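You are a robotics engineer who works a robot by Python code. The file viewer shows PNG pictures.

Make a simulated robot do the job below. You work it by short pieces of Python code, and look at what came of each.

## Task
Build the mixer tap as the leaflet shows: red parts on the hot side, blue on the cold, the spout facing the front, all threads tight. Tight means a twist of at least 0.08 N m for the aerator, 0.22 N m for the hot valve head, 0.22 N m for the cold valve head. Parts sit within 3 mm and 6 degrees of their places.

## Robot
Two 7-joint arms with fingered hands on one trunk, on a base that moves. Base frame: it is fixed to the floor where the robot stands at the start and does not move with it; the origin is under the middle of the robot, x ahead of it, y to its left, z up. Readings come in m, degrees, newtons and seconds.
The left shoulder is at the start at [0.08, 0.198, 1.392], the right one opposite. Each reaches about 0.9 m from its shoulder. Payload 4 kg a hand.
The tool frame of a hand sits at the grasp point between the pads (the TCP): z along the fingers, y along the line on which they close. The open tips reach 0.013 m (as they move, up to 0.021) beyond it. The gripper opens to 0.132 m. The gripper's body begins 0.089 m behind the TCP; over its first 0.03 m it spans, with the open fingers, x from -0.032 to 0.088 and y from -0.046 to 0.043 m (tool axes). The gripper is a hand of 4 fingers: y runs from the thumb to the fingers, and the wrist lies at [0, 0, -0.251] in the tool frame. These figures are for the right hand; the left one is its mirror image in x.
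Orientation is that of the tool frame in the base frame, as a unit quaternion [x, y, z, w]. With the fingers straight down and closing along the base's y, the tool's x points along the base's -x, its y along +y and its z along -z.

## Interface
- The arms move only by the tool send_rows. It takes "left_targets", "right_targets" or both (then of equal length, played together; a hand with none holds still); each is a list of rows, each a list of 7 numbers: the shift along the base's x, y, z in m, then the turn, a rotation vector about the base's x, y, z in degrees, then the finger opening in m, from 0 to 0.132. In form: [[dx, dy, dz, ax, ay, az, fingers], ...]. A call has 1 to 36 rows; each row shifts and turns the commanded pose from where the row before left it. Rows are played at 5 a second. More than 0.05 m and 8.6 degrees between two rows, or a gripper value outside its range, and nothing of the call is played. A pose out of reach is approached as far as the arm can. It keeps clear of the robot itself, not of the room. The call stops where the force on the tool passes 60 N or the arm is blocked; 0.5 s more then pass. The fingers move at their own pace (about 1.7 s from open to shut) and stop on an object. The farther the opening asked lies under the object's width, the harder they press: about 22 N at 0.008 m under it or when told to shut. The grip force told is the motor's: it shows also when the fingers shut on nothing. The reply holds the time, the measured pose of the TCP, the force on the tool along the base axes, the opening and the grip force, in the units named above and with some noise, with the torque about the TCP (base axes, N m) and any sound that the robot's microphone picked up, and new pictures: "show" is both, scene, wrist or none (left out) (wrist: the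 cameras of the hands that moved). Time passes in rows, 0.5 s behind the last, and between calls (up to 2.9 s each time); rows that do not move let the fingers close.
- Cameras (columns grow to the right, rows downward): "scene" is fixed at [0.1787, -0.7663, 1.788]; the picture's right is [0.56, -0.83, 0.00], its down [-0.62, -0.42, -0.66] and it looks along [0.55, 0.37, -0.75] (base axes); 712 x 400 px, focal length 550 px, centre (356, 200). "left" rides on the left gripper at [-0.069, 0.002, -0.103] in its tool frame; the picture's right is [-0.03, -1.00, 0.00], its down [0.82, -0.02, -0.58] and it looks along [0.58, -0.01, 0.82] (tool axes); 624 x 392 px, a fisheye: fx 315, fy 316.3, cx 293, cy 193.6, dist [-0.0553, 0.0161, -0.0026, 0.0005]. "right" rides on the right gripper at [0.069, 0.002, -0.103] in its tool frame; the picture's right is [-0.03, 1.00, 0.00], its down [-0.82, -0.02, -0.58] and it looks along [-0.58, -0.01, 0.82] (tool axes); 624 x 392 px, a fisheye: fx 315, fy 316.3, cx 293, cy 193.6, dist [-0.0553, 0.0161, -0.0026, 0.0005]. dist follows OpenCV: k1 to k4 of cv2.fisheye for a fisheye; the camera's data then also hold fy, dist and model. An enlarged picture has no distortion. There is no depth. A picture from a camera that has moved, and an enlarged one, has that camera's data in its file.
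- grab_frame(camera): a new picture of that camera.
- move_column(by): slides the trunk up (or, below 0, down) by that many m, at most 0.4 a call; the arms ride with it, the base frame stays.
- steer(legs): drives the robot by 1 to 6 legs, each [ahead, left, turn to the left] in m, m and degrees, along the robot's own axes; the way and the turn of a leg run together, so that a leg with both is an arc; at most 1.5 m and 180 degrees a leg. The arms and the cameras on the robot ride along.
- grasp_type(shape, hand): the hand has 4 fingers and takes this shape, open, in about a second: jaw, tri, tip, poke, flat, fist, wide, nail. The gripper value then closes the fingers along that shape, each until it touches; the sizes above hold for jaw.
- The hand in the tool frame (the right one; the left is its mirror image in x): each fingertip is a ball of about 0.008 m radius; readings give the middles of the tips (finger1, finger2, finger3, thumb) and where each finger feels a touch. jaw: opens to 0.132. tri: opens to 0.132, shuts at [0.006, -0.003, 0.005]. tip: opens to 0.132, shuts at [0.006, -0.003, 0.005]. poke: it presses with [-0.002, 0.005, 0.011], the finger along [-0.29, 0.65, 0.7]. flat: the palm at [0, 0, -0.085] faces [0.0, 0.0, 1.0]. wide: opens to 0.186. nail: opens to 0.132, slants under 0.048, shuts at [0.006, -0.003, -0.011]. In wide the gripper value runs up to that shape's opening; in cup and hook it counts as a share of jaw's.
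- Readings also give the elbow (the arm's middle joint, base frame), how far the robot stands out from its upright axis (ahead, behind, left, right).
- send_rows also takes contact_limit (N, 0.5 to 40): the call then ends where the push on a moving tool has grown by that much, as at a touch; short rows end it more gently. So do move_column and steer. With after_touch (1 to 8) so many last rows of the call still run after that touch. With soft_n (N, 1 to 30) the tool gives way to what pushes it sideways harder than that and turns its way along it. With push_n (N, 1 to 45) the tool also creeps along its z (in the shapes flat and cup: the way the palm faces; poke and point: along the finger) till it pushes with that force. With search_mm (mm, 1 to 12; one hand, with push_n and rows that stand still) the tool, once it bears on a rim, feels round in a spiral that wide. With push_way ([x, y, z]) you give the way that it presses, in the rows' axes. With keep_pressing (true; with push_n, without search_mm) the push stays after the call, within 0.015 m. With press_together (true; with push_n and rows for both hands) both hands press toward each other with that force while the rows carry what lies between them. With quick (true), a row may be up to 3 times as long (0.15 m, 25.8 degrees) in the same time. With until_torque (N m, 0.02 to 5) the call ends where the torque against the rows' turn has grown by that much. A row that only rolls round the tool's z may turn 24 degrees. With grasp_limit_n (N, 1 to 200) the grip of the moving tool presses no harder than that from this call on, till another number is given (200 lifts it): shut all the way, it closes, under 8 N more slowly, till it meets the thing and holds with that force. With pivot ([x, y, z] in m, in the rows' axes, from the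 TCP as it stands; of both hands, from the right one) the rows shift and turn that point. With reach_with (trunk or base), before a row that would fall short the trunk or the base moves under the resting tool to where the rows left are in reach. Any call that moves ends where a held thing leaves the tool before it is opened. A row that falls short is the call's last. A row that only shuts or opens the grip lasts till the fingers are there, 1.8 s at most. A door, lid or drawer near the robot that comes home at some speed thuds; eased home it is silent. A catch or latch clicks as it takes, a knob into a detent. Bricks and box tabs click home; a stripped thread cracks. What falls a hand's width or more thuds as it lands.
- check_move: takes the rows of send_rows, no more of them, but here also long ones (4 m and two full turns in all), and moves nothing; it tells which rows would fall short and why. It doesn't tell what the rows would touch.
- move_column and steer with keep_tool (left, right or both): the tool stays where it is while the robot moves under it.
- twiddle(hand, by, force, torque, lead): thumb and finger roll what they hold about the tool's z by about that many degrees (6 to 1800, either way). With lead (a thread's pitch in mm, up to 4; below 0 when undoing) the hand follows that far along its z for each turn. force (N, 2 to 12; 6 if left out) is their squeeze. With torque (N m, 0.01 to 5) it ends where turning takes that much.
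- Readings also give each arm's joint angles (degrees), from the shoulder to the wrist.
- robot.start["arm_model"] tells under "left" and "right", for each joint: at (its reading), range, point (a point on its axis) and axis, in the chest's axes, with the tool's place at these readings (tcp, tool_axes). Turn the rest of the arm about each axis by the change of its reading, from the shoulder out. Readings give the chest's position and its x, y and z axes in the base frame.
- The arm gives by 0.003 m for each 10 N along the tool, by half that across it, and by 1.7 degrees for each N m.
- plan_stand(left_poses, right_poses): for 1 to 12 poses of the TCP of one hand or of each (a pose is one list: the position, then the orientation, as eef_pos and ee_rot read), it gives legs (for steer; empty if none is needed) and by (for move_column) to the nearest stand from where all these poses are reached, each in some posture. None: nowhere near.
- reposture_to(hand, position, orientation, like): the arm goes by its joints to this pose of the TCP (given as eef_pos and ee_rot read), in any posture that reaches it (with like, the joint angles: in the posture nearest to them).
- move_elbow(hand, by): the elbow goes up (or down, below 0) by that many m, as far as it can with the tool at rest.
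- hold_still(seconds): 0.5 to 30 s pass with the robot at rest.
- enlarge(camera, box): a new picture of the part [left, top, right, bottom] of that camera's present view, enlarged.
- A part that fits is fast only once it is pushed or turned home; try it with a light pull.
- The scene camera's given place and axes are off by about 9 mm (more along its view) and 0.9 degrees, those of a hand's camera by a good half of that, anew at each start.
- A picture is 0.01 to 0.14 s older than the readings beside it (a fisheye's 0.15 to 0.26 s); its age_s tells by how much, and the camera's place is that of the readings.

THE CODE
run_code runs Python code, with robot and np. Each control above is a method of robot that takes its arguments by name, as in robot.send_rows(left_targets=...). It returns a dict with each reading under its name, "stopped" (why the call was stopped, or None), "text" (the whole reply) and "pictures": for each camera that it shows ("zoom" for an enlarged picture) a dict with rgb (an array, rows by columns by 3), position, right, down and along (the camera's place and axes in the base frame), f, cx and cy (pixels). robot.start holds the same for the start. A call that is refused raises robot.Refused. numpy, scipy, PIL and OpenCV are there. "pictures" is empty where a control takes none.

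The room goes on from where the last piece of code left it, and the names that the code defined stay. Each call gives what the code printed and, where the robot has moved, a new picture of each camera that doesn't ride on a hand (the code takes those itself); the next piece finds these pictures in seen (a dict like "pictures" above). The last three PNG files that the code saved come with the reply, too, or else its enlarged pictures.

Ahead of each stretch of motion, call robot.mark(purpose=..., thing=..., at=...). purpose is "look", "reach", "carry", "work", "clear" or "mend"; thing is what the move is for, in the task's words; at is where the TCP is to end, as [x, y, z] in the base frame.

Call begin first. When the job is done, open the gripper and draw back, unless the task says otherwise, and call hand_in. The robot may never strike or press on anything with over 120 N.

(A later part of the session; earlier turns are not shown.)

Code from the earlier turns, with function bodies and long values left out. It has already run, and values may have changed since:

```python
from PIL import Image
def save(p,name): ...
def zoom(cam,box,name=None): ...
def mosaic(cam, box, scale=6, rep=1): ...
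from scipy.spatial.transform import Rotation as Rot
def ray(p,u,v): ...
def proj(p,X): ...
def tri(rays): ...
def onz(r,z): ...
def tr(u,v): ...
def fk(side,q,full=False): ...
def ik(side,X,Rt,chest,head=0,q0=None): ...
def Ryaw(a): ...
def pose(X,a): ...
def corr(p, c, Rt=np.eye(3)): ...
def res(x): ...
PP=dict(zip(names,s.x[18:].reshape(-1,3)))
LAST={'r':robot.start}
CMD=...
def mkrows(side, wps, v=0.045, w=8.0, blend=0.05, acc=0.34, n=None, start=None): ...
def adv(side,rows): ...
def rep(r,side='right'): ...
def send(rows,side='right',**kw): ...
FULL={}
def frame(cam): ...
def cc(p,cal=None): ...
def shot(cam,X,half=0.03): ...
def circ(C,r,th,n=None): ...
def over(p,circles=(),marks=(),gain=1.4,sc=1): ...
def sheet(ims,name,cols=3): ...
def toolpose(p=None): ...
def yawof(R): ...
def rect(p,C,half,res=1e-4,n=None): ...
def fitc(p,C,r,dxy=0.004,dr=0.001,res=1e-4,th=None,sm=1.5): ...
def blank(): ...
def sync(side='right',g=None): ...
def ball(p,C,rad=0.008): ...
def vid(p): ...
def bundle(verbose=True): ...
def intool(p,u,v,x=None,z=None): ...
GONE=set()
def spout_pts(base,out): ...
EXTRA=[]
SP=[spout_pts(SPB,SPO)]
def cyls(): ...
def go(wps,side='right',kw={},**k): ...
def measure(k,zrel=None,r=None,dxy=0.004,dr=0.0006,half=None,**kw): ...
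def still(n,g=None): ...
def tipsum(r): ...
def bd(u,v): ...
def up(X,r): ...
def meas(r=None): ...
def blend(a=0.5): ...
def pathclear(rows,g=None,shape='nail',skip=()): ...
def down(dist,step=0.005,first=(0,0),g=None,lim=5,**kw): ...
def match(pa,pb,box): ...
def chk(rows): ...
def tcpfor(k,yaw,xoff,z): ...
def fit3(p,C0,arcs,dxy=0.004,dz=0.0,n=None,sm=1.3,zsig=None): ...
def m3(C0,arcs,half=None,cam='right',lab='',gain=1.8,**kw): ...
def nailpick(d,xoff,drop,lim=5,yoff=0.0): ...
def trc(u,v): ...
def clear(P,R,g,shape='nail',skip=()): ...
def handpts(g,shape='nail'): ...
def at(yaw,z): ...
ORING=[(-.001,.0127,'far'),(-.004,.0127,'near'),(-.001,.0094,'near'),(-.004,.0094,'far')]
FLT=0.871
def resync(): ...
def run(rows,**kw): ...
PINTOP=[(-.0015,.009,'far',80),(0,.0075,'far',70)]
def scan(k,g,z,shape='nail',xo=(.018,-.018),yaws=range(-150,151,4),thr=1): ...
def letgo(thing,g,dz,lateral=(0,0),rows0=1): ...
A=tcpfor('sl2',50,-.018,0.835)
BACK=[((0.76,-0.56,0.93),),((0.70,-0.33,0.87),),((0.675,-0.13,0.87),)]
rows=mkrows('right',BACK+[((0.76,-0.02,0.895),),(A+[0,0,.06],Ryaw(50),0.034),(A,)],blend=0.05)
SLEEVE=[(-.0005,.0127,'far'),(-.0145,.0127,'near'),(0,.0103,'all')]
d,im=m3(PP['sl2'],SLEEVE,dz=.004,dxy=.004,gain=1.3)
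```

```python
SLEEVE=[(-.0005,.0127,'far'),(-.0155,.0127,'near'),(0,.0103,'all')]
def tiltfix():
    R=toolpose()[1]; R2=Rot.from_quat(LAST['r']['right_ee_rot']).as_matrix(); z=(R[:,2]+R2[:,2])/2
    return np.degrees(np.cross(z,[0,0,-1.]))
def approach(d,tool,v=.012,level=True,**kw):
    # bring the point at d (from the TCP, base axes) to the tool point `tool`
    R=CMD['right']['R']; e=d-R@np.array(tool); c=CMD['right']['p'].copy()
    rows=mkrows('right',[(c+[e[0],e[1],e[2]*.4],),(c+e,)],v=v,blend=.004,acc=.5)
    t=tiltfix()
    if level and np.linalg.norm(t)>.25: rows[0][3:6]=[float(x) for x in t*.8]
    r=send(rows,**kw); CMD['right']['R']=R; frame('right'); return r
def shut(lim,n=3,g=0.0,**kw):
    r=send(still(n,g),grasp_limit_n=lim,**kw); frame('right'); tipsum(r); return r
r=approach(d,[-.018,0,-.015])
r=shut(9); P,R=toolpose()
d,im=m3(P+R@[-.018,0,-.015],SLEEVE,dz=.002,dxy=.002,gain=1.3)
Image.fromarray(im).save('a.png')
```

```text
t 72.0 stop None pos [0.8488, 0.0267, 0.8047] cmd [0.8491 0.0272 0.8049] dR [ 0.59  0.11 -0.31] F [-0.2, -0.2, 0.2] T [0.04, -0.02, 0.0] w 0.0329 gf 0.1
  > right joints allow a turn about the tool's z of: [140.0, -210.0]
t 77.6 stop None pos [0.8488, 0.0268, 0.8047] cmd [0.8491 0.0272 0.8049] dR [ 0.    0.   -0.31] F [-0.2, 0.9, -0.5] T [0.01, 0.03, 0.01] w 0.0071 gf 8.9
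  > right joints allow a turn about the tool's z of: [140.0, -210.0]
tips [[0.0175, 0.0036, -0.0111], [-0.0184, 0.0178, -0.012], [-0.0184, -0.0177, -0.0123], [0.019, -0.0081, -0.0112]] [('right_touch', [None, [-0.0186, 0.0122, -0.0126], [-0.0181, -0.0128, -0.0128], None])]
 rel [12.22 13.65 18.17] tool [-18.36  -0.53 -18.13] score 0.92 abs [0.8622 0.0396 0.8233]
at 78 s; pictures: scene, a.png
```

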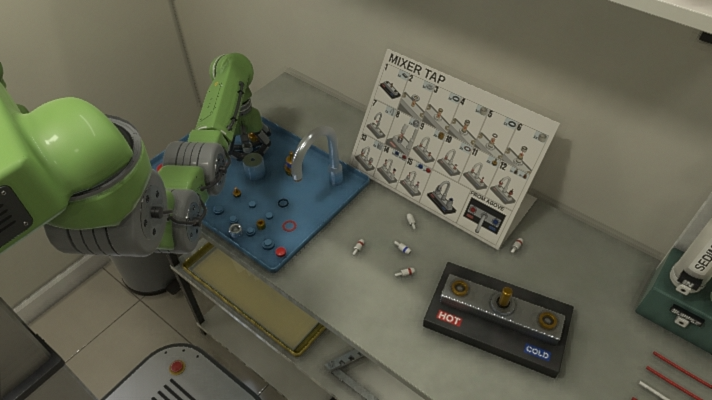

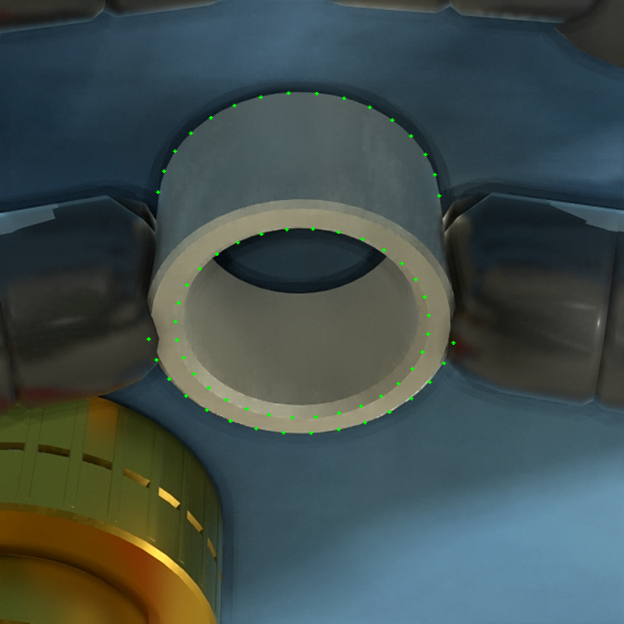

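```python
HELD=np.array([-.0184,-.0005,-.018]); GONE.add('sl2')
robot.mark(purpose='carry',thing='first sleeve (step 4)',at=[0.753,-0.692,0.875])
c=CMD['right']['p'].copy(); Rt=Ryaw(-10); A=np.r_[PP['pin'][:2],0.916+0.007]-Rt@HELD*[1,1,0]
FWD=[((0.68,-0.13,0.87),),((0.705,-0.33,0.87),),((0.75,-0.56,0.935),)]
rows=mkrows('right',[(c+[0,0,0.085],Ryaw(50)),((0.76,-0.02,0.89),)]+FWD+[(A+[0,0.01,.022],Rt),(A,)],blend=0.05)
print(min(pathclear(rows,.01)[:-2]))
r=run(rows); tipsum(r); P,R=toolpose()
dh,im=m3(P+R@HELD,SLEEVE,dz=0,dxy=.0015,gain=1.3,lab='held',half=.035)
dt,im2=m3(PP['pin']*[1,1,0]+[0,0,.916],[(-.0015,.009,'near',85),(0,.0075,'near',85)],dxy=.004,lab='pin top')
HOTR=[(-.0003,.0161,'far'),(0,.0161,'near'),(0,.0112,'all')]
dq,im3=m3(PP['hot'],HOTR,dxy=.004,dz=.003,lab='hot')
sheet([im,im2,im3[::2,::2]],'a.png')
```

```text
(12.3, 'hr')
t 84.1 stop None pos [0.7535, -0.6936, 0.9219] cmd [ 0.7532 -0.6915  0.923 ] dR [-0.12 -0.1  -0.1 ] F [0.1, 0.8, 0.3] T [-0.01, 0.03, 0.0] w 0.007 gf 9.1
  > right joints allow a turn about the tool's z of: [180.0, -180.0]
tips [[0.0175, 0.0036, -0.0111], [-0.0184, 0.0178, -0.012], [-0.0184, -0.0177, -0.0123], [0.019, -0.0081, -0.0112]] [('right_touch', [None, [-0.0193, 0.0126, -0.0125], [-0.0176, -0.0126, -0.012], None])]
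held rel [18.14 -3.69 18.08] tool [-18.59  -0.46 -18.  ] score 0.75 abs [ 0.7708 -0.6974  0.9405]
pin top rel [17.91 -1.43 -6.4 ] tool [-17.85   1.79   6.47] score 0.53 abs [ 0.7706 -0.6951  0.916 ]
hot rel [  6.47  83.51 -54.94] tool [ 8.72 83.49 54.67] score 0.72 abs [ 0.7591 -0.6102  0.8675]
at 85 s; pictures: scene, a.png
```

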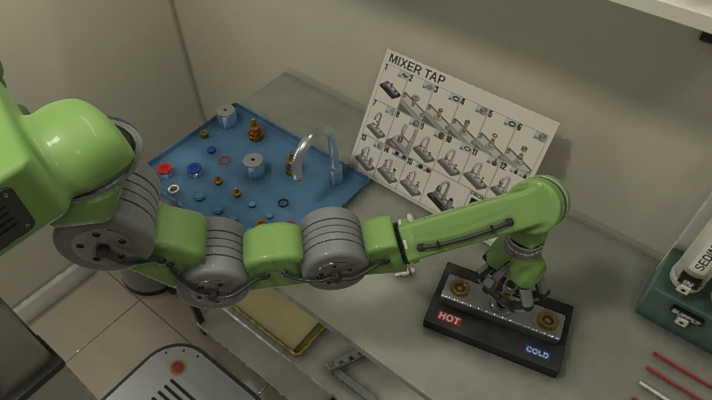

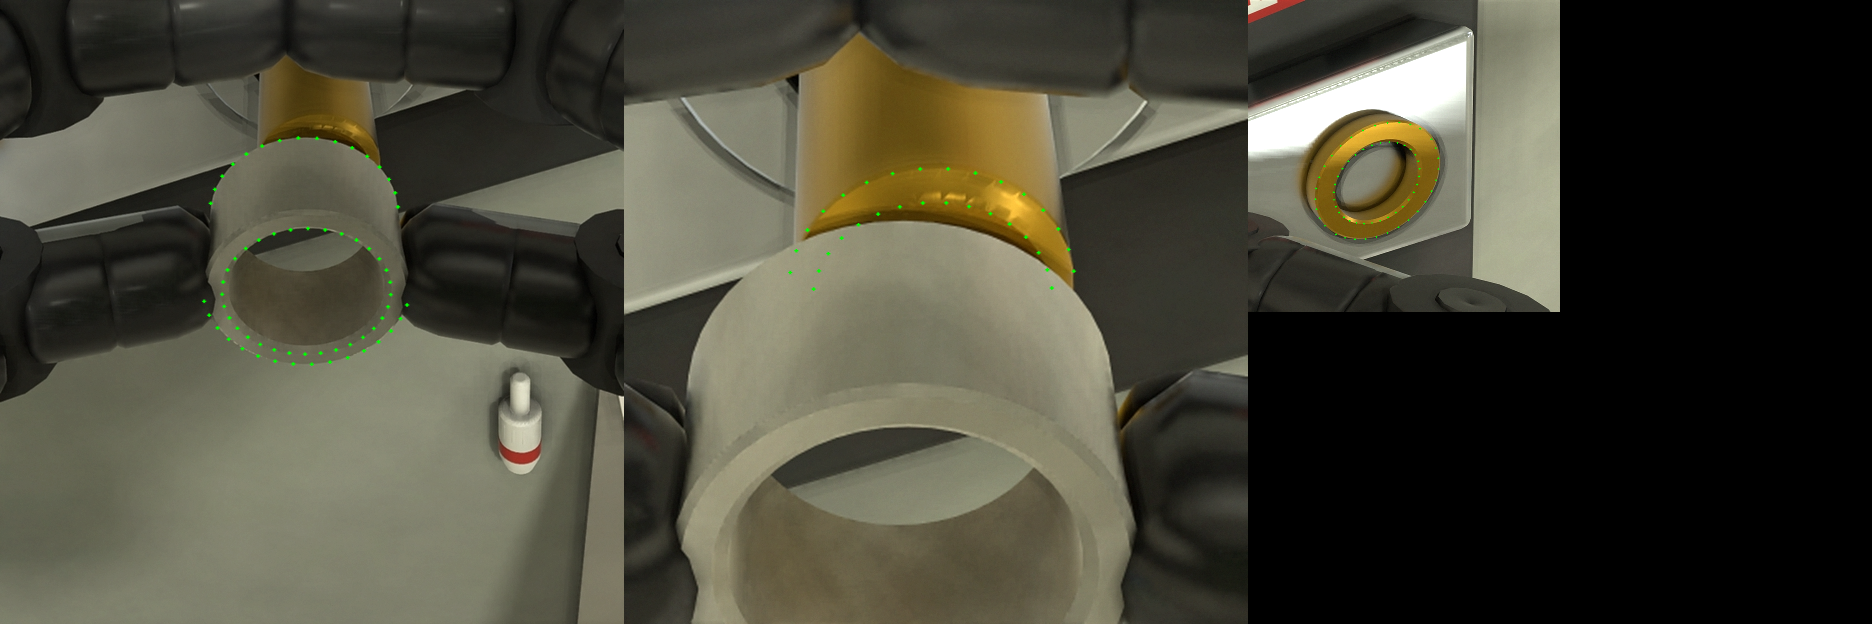

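```python
r=down(0.054,step=0.0045,first=(0.0002,0.0022),lim=6,soft_n=2); tipsum(r); P,R=toolpose(); print(P)
sheet([over(shot('right',P+R@HELD,0.03),gain=1.6),over(shot('scene',P+R@HELD,0.04),gain=1.8)[:,44:668]],'a.png')
```

```text
t 90.5 stop None pos [0.7528, -0.6915, 0.8719] cmd [ 0.7533 -0.6904  0.8686] dR [-0.38 -0.43 -0.1 ] F [1.8, -1.0, 5.3] T [-0.05, -0.07, 0.0] w 0.007 gf 8.8
  > right joints allow a turn about the tool's z of: [170.0, -190.0]
tips [[0.0175, 0.0036, -0.0111], [-0.0184, 0.0178, -0.012], [-0.0184, -0.0177, -0.0123], [0.019, -0.0081, -0.0112]] [('right_touch', [None, [-0.0193, 0.0123, -0.0109], [-0.0174, -0.0119, -0.01], None])]
[ 0.7535 -0.6914  0.8713]
at 91 s; pictures: scene, a.png
```

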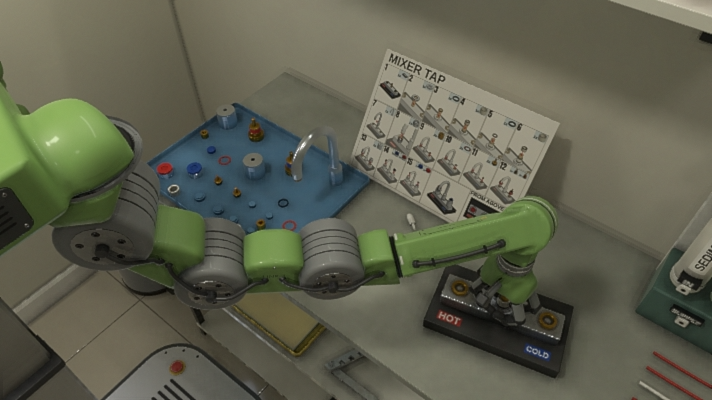

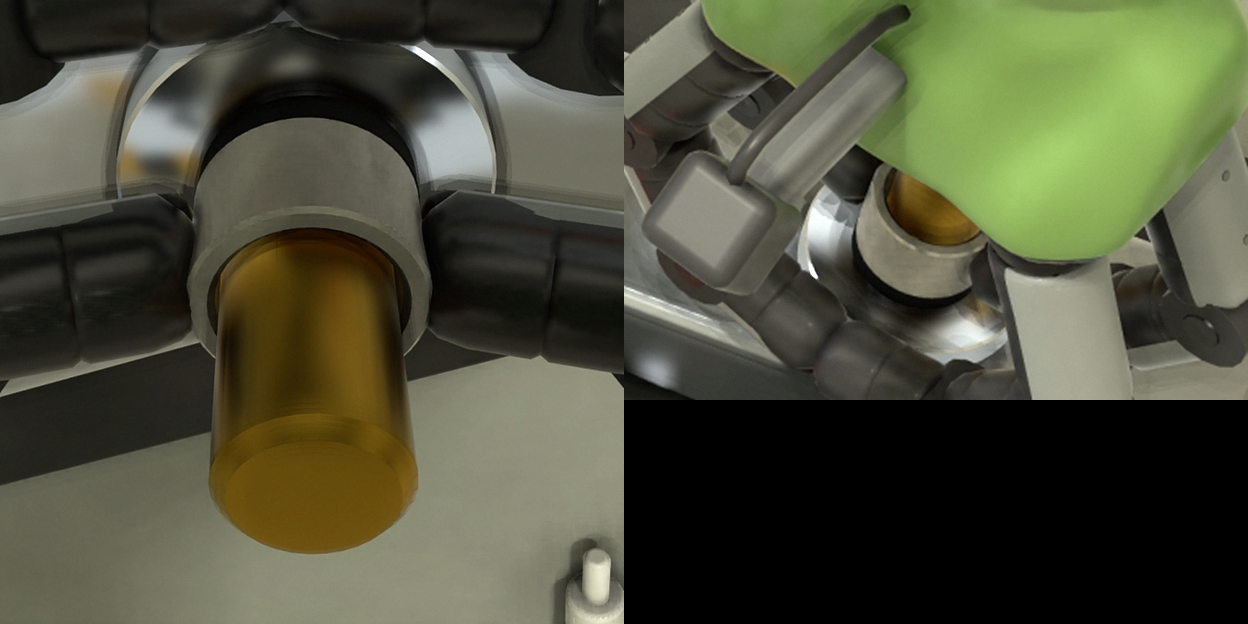

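```python
_hp0=handpts
def handpts(g,shape='nail'):
    return np.vstack([_hp0(g,shape),[(0,0,z,.042) for z in(-.15,-.17,-.19,-.21)]])
EXTRA[:]=[('stack',np.r_[PP['pin'][:2],.871],.022),('fpeg',np.r_[PP['flange'][:2],.815],.009),('fped',np.r_[PP['flange'][:2],.8095],.015)]
def clear2(P,R,g,shape='nail',skip=()):
    a=clear(P,R,g,shape,skip+('spoutarch',)); h=handpts(g,shape); Wp=np.array(P)+h[:,:3]@R.T
    return a+(round(float((np.linalg.norm(Wp[:,None]-SP[0][None],axis=2)-h[:,3:4]-.012).min())*1000,1),)
for xo,ys in((.018,range(20,70,5)),(-.018,range(-140,-45,5))):
    print(xo,[(a,)+clear2(tcpfor('o1',a,xo,.803),Ryaw(a),.028,skip=('o1',)) for a in ys])
s_=shot('scene',P+[0,0,.13],0.12); h=handpts(.01)
Image.fromarray(over(s_,[ball(s_,P+R@x[:3],x[3]) for x in h[80:]],sc=1.5)).save('a.png')
```

```text
0.018 [(20, 12.1, 'fped', -2.5), (25, 10.3, 'fped', -1.1), (30, 9.2, 'fped', 0.7), (35, 8.5, 'fped', 2.8), (40, 8.5, 'fped', 5.0), (45, 9.0, 'fped', 7.4), (50, 10.0, 'fped', 7.1), (55, 9.2, 'fped', 4.4), (60, 6.3, 'fped', 1.0), (65, 3.7, 'fpeg', -3.5)]
-0.018 [(-140, 8.5, 'fped', 5.0), (-135, 9.0, 'fped', 7.4), (-130, 10.0, 'fped', 9.9), (-125, 9.2, 'fped', 12.5), (-120, 6.3, 'fped', 14.7), (-115, 3.7, 'fpeg', 15.3), (-110, 1.2, 'fpeg', 15.9), (-105, -0.1, 'fpeg', 16.4), (-100, -0.2, 'fpeg', 16.7), (-95, -0.4, 'p6', 17.0), (-90, -0.5, 'p6', 17.2), (-85, -0.3, 'p6', 17.2), (-80, 0.2, 'p6', 17.2), (-75, 1.3, 'p6', 17.0), (-70, 3.2, 'p6', 16.7), (-65, 1.4, 'p6', 16.4), (-60, -0.4, 'p6', 15.9), (-55, -2.5, 'p6', 15.4), (-50, -4.2, 'p6', 13.7)]
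at 93 s; pictures: a.png
```

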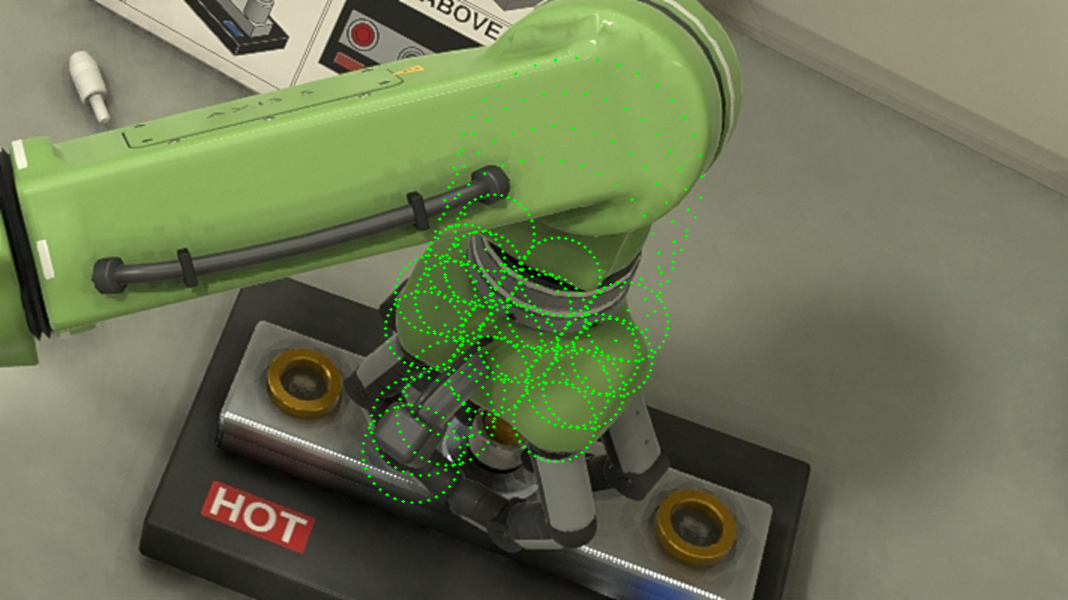

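```python
r=letgo('first sleeve (step 4)',0.034,0.058)
A=tcpfor('o1',47,.018,0.815)
rows=mkrows('right',[((0.745,-0.56,0.925),),((0.70,-0.33,0.87),),((0.672,-0.17,0.862),Ryaw(20)),((0.715,-0.112,0.845),Ryaw(47),0.029),(A+[-.015,.015,.012],),(A,)],blend=0.04,v=.04)
pc=pathclear(rows,skip=('o1',)); print(pc[-12:]); blank()
```

```text
t 96.2 stop None pos [0.7542, -0.6919, 0.9265] cmd [ 0.7531 -0.6915  0.9296] dR [-0.39 -0.54 -0.21] F [0.1, -1.0, 0.1] T [-0.01, -0.04, 0.0] w 0.0341 gf 0.1
  > right joints allow a turn about the tool's z of: [180.0, -180.0]
[(79.5, 'spoutarch'), (60.6, 'spoutarch'), (52.9, 'cr'), (51.0, 'spoutarch'), (44.1, 'seat1'), (31.5, 'spoutarch'), (23.0, 'spoutarch'), (28.6, 'spoutarch'), (27.6, 'spoutarch'), (19.5, 'spoutarch'), (12.7, 'spoutarch'), (8.4, 'spoutarch')]
at 96 s; pictures: scene, z.png
```

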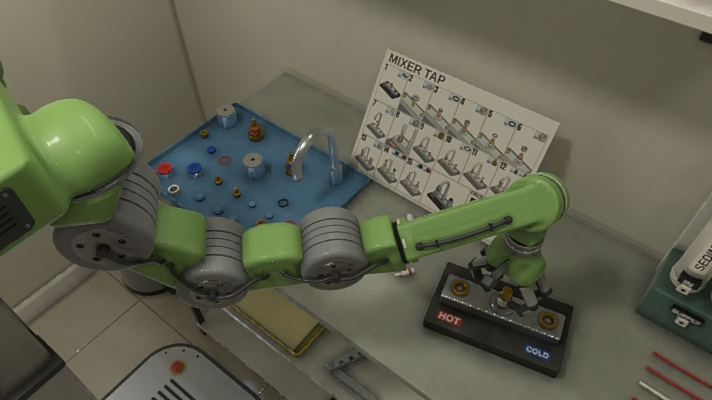

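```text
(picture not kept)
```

```python
robot.mark(purpose='reach',thing='second O-ring (step 5)',at=[float(x) for x in A-[0,0,.012]])
r=run(rows); P,R=toolpose()
d,im=m3(PP['o1']*[1,1,0]+[0,0,.812],ORING,dz=.003,dxy=.004,gain=2.5)
sheet([im,over(FULL['right'],marks=SP[0]),over(shot('scene',np.array([.78,-.19,.9]),.09))],'a.png',cols=2)
```

```text
t 101.4 stop None pos [0.783, -0.1409, 0.813] cmd [ 0.7834 -0.1397  0.815 ] dR [ 0.09 -0.21  0.03] F [0.2, 0.0, 0.0] T [0.03, 0.04, 0.01] w 0.0291 gf 0.1
  > right joints allow a turn about the tool's z of: [180.0, -190.0]
 rel [-12.35 -11.77  -1.5 ] tool [17.03  1.    1.46] score 0.75 abs [ 0.7707 -0.1513  0.8122]
at 101 s; pictures: scene, a.png
```

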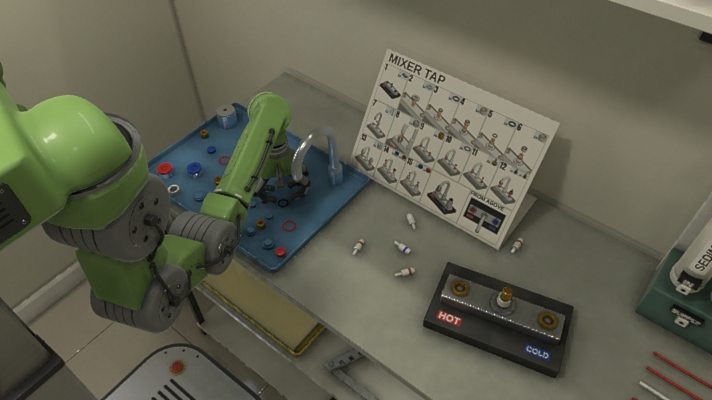

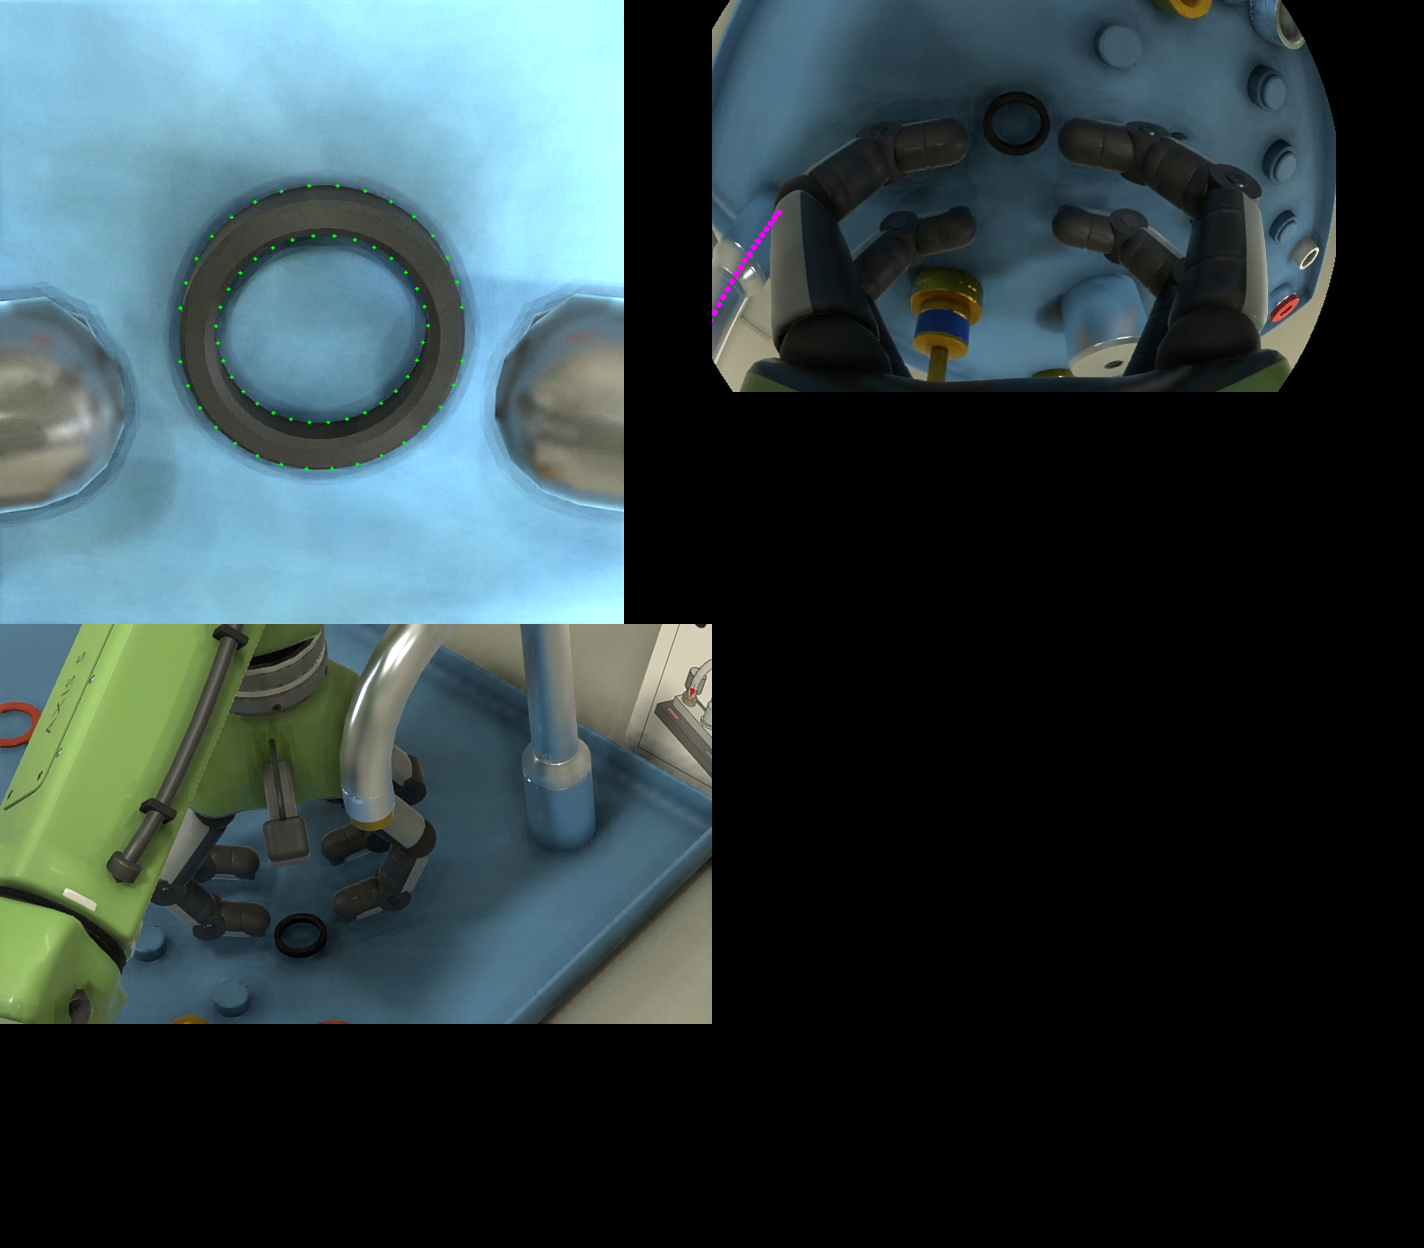

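```python
def nailpick(d,xoff,drop,lim=5,yoff=0.0,push=4,nshut=6):
    R=CMD['right']['R']; e=d-R@[xoff,yoff,0]; g=CMD['right']['g']; t=tiltfix()*.8
    if np.linalg.norm(t)<.2: t*=0
    n=int(np.ceil(drop/.008)); rows=[[float(e[0])/n,float(e[1])/n,-drop/n,float(t[0])/n,float(t[1])/n,0,g] for i in range(n)]
    r=send(rows+still(6),push_n=push); CMD['right']['R']=R
    for i in range(2):
        if r['right_force'][2]<push-1.5: r=send(still(4),push_n=push)
    tipsum(r)
    if r['right_force'][2]<push-1.5: print('no contact'); frame('right'); return r
    r=send(still(nshut,0.0),push_n=3,grasp_limit_n=lim); frame('right'); CMD['right']['p'][2]=meas()[2]; tipsum(r); return r
r=nailpick(d,.0185,.005); P,R=toolpose()
d,im=m3(P+R@[.0185,0,-.009],ORING,dz=.002,dxy=.002,gain=2.5)
Image.fromarray(im).save('a.png')
```

```text
t 103.2 stop None pos [0.7836, -0.1384, 0.8009] cmd [ 0.7835 -0.1382  0.8092] dR [ 0.09 -0.21  0.03] F [0.2, -0.3, 3.5] T [0.04, -0.02, -0.01] w 0.029 gf 0.0
  > right joints allow a turn about the tool's z of: [170.0, -190.0]
tips [[0.0177, 0.0222, -0.0109], [-0.0185, 0.0221, -0.0107], [-0.018, -0.0218, -0.0105], [0.0191, -0.0217, -0.011]] [('right_touch', [[0.0184, 0.0179, -0.0033], [-0.0175, 0.0175, -0.0031], None, [0.018, -0.0226, -0.0028]])]
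t 104.9 stop None pos [0.7833, -0.1384, 0.8005] cmd [ 0.7835 -0.1382  0.8092] dR [ 0.09 -0.21  0.03] F [0.8, -0.4, 2.6] T [0.01, -0.02, 0.01] w 0.0111 gf 5.3
  > right joints allow a turn about the tool's z of: [170.0, -190.0]
tips [[0.0182, 0.0176, -0.0114], [-0.0178, 0.0057, -0.0108], [-0.0179, -0.0076, -0.0107], [0.0193, -0.0179, -0.011]] [('right_touch', [[0.0186, 0.012, -0.0081], None, None, [0.0173, -0.012, -0.0078]])]
 rel [-12.48 -14.31  10.66] tool [ 18.93  -0.64 -10.74] score 0.73 abs [ 0.771  -0.1518  0.8108]
at 105 s; pictures: scene, a.png
```

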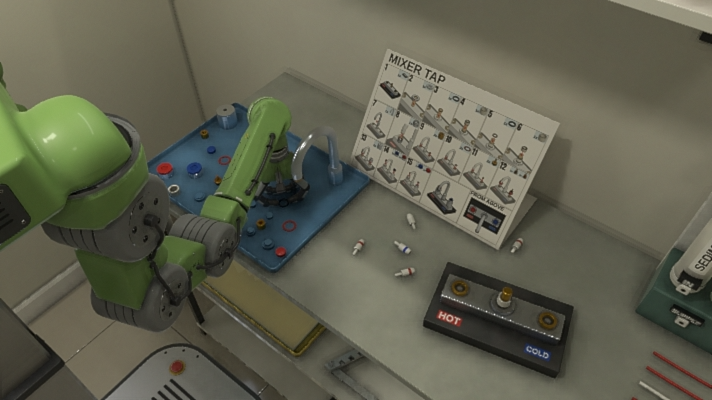

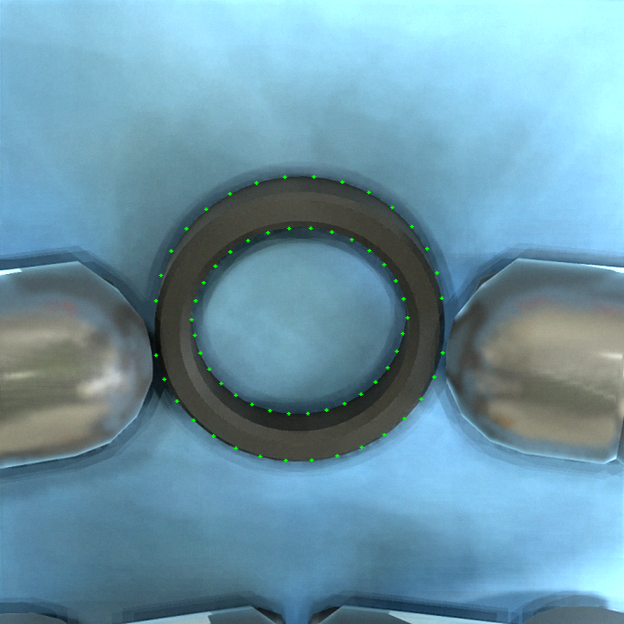

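```python
def run(rows,settle=1,**kw):
    rows=rows+[[0,0,0,0,0,0,rows[-1][6]]]*settle
    t=robot.check_move(right_targets=rows[:36])['text'].split('\n')[0]
    if 'every row' not in t: print('NOT RUN',t); return None
    for i in range(0,len(rows),36):
        r=send(rows[i:i+36],**kw)
        if r['stopped'] or 'out of reach' in r['text']: resync(); print('SHORT'); return r
    frame('right'); blend(); return r
HELD=np.array([.0187,-.0003,-.007]); GONE.add('o1')
robot.mark(purpose='carry',thing='second O-ring (step 5)',at=[0.79,-0.698,0.888])
c=CMD['right']['p'].copy(); A=np.r_[PP['pin'][:2],0.916+0.007]-Rt@HELD*[1,1,0]
st=dict(CMD['right']); st['p']=c+[0,0,.012]
rows=[[0,0,.005,0,0,0,0],[0,0,.007,0,0,0,0]]+mkrows('right',[(c+[-.017,.017,.028],Ryaw(47)),((0.715,-0.112,0.845),Ryaw(47)),((0.672,-0.17,0.862),Ryaw(20)),((0.705,-0.33,0.87),),((0.77,-0.56,0.935),),(A+[0,0.01,.02],Rt),(A,)],blend=0.04,start=st)
pc=pathclear(rows,.02); print(pc[:12])
if min(pc[:14])[0]>5:
    r=run(rows); tipsum(r); P,R=toolpose()
    dh,im=m3(P+R@HELD,ORING,dz=.002,dxy=.0015,gain=2.5,lab='held')
    dp,im2=m3(np.r_[PP['pin'][:2],FLT],[(-.0005,.022,'near',85),(0,.0213,'near',85)],dz=.003,dxy=.004,lab='flange')
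    dt,im3=m3(P+dp+[0,0,.045],PINTOP,dz=0,dxy=.002,lab='pin top',half=.016)
    sheet([im,im3],'a.png')
```

```text
[(9.8, 'spoutarch'), (9.7, 'spoutarch'), (14.7, 'spoutarch'), (22.6, 'spoutarch'), (30.3, 'seat1'), (29.9, 'spoutarch'), (26.1, 'spoutarch'), (34.0, 'spoutarch'), (45.5, 'spoutarch'), (51.3, 'cr'), (53.5, 'spoutarch'), (67.3, 'spoutarch')]
t 110.5 stop None pos [0.7903, -0.7001, 0.9211] cmd [ 0.7897 -0.6982  0.923 ] dR [-0.24 -0.09  0.02] F [-0.6, 0.3, 0.3] T [0.0, -0.01, 0.0] w 0.0084 gf 5.2
  > right joints allow a turn about the tool's z of: [170.0, -190.0]
tips [[0.0179, 0.0184, -0.0106], [-0.0179, 0.0047, -0.0106], [-0.0179, -0.0076, -0.0107], [0.0183, -0.0154, -0.0112]] [('right_touch', [[0.0195, 0.0121, -0.0037], None, None, [0.0184, -0.0113, -0.004]])]
held rel [-17.92   3.6    7.6 ] tool [18.26  0.36 -7.65] score 0.82 abs [ 0.7725 -0.6961  0.9298]
flange rel [-18.69   5.52 -51.28] tool [19.49  2.32 51.23] score 1.13 abs [ 0.7717 -0.6942  0.8709]
pin top rel [-19.72   5.58  -6.28] tool [20.4   2.04  6.23] score 0.98 abs [ 0.7707 -0.6941  0.9159]
at 111 s; pictures: scene, a.png
```

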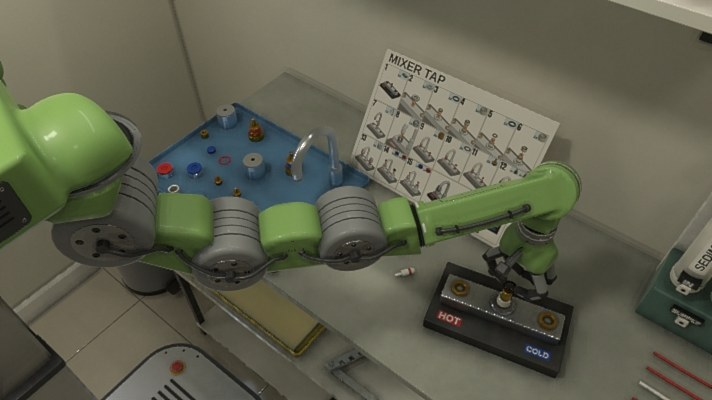

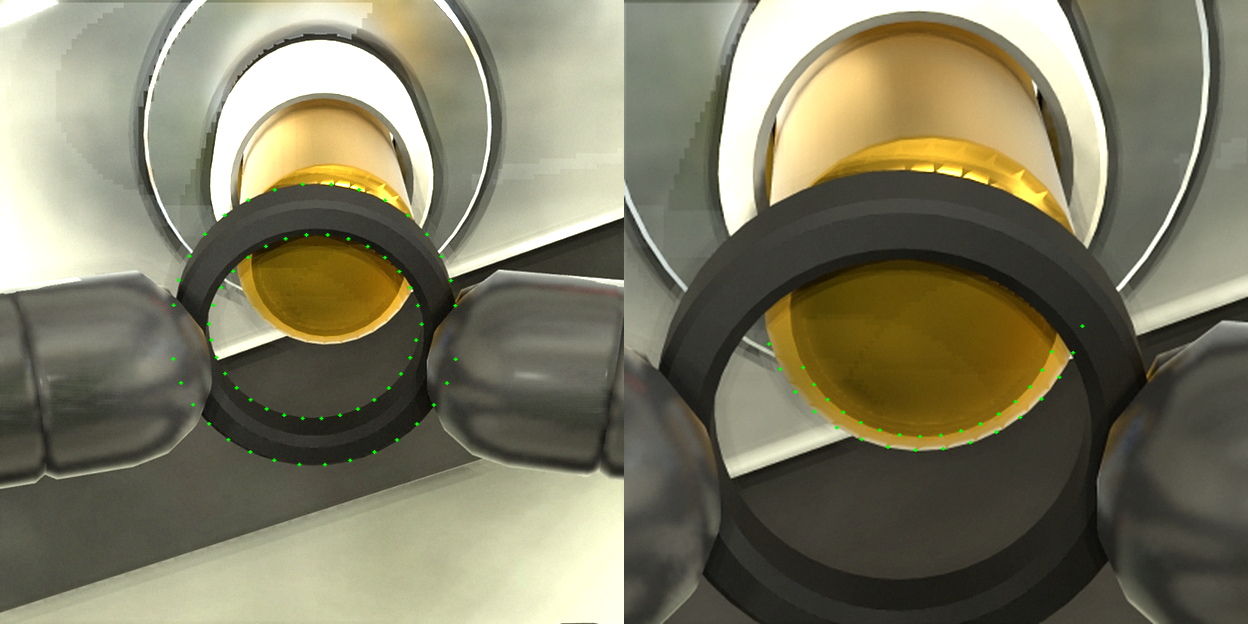

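```python
e=(dt+dp)/2-dh
r=down(0.040,step=0.004,first=e[:2],lim=4,soft_n=2); tipsum(r); P,R=toolpose(); print(P)
sheet([over(shot('right',P+R@HELD,0.025),gain=2),over(shot('scene',P+R@HELD,0.04),gain=1.8)[:,44:668]],'a.png')
```

```text
t 112.5 stop stopped in row 8 (right hand): the force on the tool changed by as much as was asked; the commanded pose now lies on the row's line, as far along as the tool got pos [0.7893, -0.6978, 0.9038] cmd [ 0.7887 -0.6971  0.8823] dR [-0.12 -0.1   0.02] F [-0.7, -0.9, 0.6] T [-0.02, -0.01, -0.02] w 0.0081 gf 5.4
  > right joints allow a turn about the tool's z of: [160.0, -190.0]
  > stopped in row 8 (right hand): the force on the tool changed by as much as was asked; the commanded pose now lies on the row's line, as far along as the tool got
tips [[0.0181, 0.017, -0.0117], [-0.0179, 0.0047, -0.0106], [-0.0179, -0.0076, -0.0107], [0.0194, -0.0174, -0.0098]] [('right_touch', [[0.0189, 0.0116, -0.0041], None, None, [0.0188, -0.012, -0.0043]])]
[ 0.7895 -0.697   0.9034]
at 113 s; pictures: scene, a.png
```

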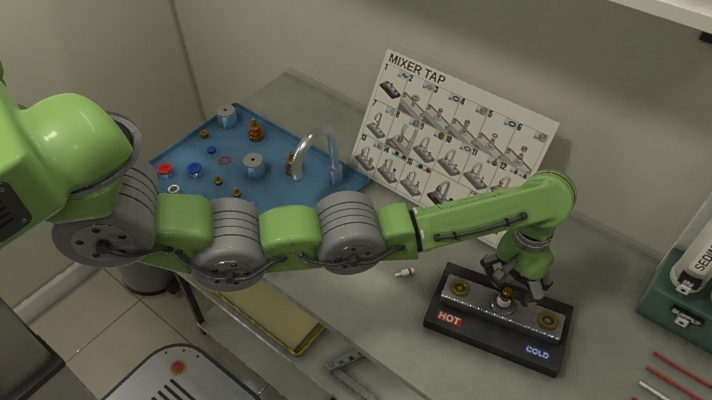

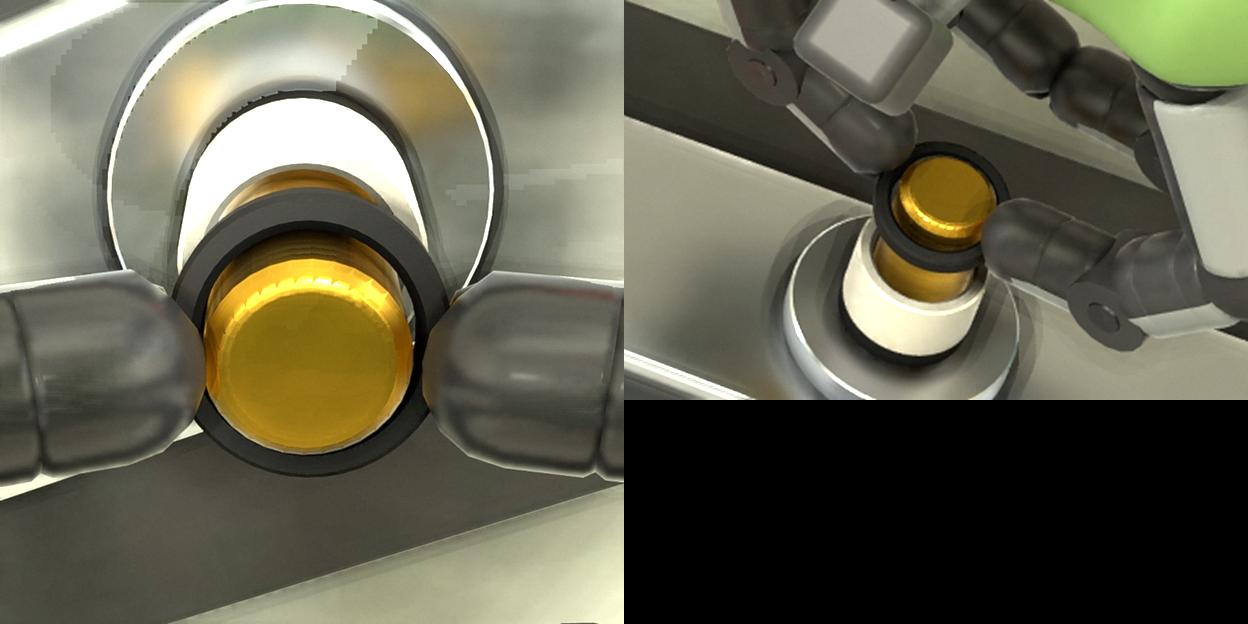

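```python
r=down(0.021,step=0.003,first=(0.0006,-0.0002),lim=5,soft_n=1); tipsum(r); P,R=toolpose(); print(P)
sheet([over(shot('right',P+R@HELD,0.025),gain=2),over(shot('scene',P+R@HELD,0.04),gain=1.8)[:,44:668]],'a.png')
```

```text
t 114.7 stop stopped in row 8 (right hand): the force on the tool changed by as much as was asked; the commanded pose now lies on the row's line, as far along as the tool got pos [0.7898, -0.6981, 0.8883] cmd [ 0.7893 -0.6973  0.8826] dR [-0.11  0.01  0.02] F [-0.6, 0.0, 1.2] T [-0.01, 0.03, 0.05] w 0.0083 gf 4.9
  > right joints allow a turn about the tool's z of: [160.0, -190.0]
  > stopped in row 8 (right hand): the force on the tool changed by as much as was asked; the commanded pose now lies on the row's line, as far along as the tool got
tips [[0.0181, 0.017, -0.0117], [-0.0179, 0.0037, -0.0124], [-0.0182, -0.0056, -0.0108], [0.0191, -0.0156, -0.0106]] [('right_touch', [[0.0194, 0.013, -0.0052], None, None, [0.0188, -0.0105, -0.0043]])]
[ 0.7894 -0.6997  0.8876]
at 115 s; pictures: scene, a.png
```

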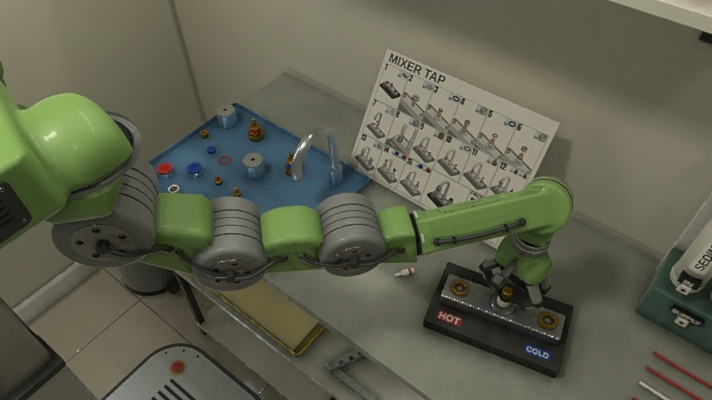

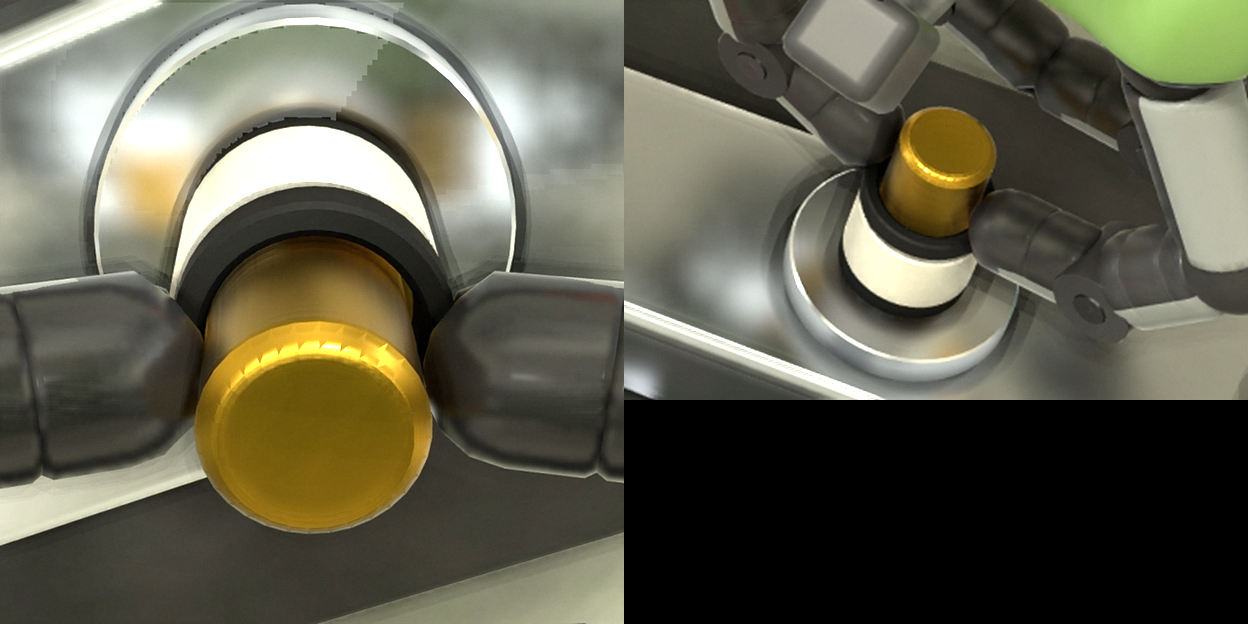

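```python
r=letgo('second O-ring (step 5)',0.030,0.048)
A=tcpfor('sl1',-6,.018,0.865)
robot.mark(purpose='reach',thing='second sleeve (step 6)',at=[float(x) for x in A-[0,0,.043]])
r=robot.grasp_type(shape='tip',hand='right'); CMD['right']['g']=0.132; LAST['r']=r
rows=mkrows('right',[((0.755,-0.55,0.935),None,0.06),((0.70,-0.33,0.885),None,0.036),((0.675,-0.13,0.88),),(A+[0,-.02,.012],Ryaw(-6)),(A,)],blend=0.05)
print(min(pathclear(rows,shape='tip')))
r=run(rows); tipsum(r); P,R=toolpose()
d,im=m3(PP['sl1'],SLEEVE,dz=.003,dxy=.004,gain=1.3)
Image.fromarray(over(FULL['right'],sc=2,gain=1.8)).save('b.png');Image.fromarray(im).save('a.png')
```

```text
t 117.0 stop None pos [0.7899, -0.6974, 0.9361] cmd [ 0.7896 -0.6989  0.936 ] dR [-0.12 -0.1   0.02] F [-0.1, -0.3, 0.6] T [0.01, -0.01, 0.0] w 0.0303 gf 0.1
  > right joints allow a turn about the tool's z of: [170.0, -190.0]
(16.4, 'pin')
t 123.0 stop None pos [0.6723, 0.0832, 0.8629] cmd [0.6716 0.0818 0.865 ] dR [-0.35 -0.1   0.16] F [-1.3, 0.4, 0.6] T [-0.02, 0.0, 0.01] w 0.0348 gf 0.0
  > right joints allow a turn about the tool's z of: [100.0, -270.0]
tips [[0.0182, 0.0263, 0.0054], [-0.019, 0.0259, 0.0051], [-0.0184, -0.026, 0.0049], [0.0196, -0.0253, 0.0056]] []
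 rel [-20.14   0.55 -43.03] tool [20.21 -1.29 42.98] score 0.82 abs [0.6507 0.0838 0.8203]
at 123 s; pictures: scene, b.png, a.png
```

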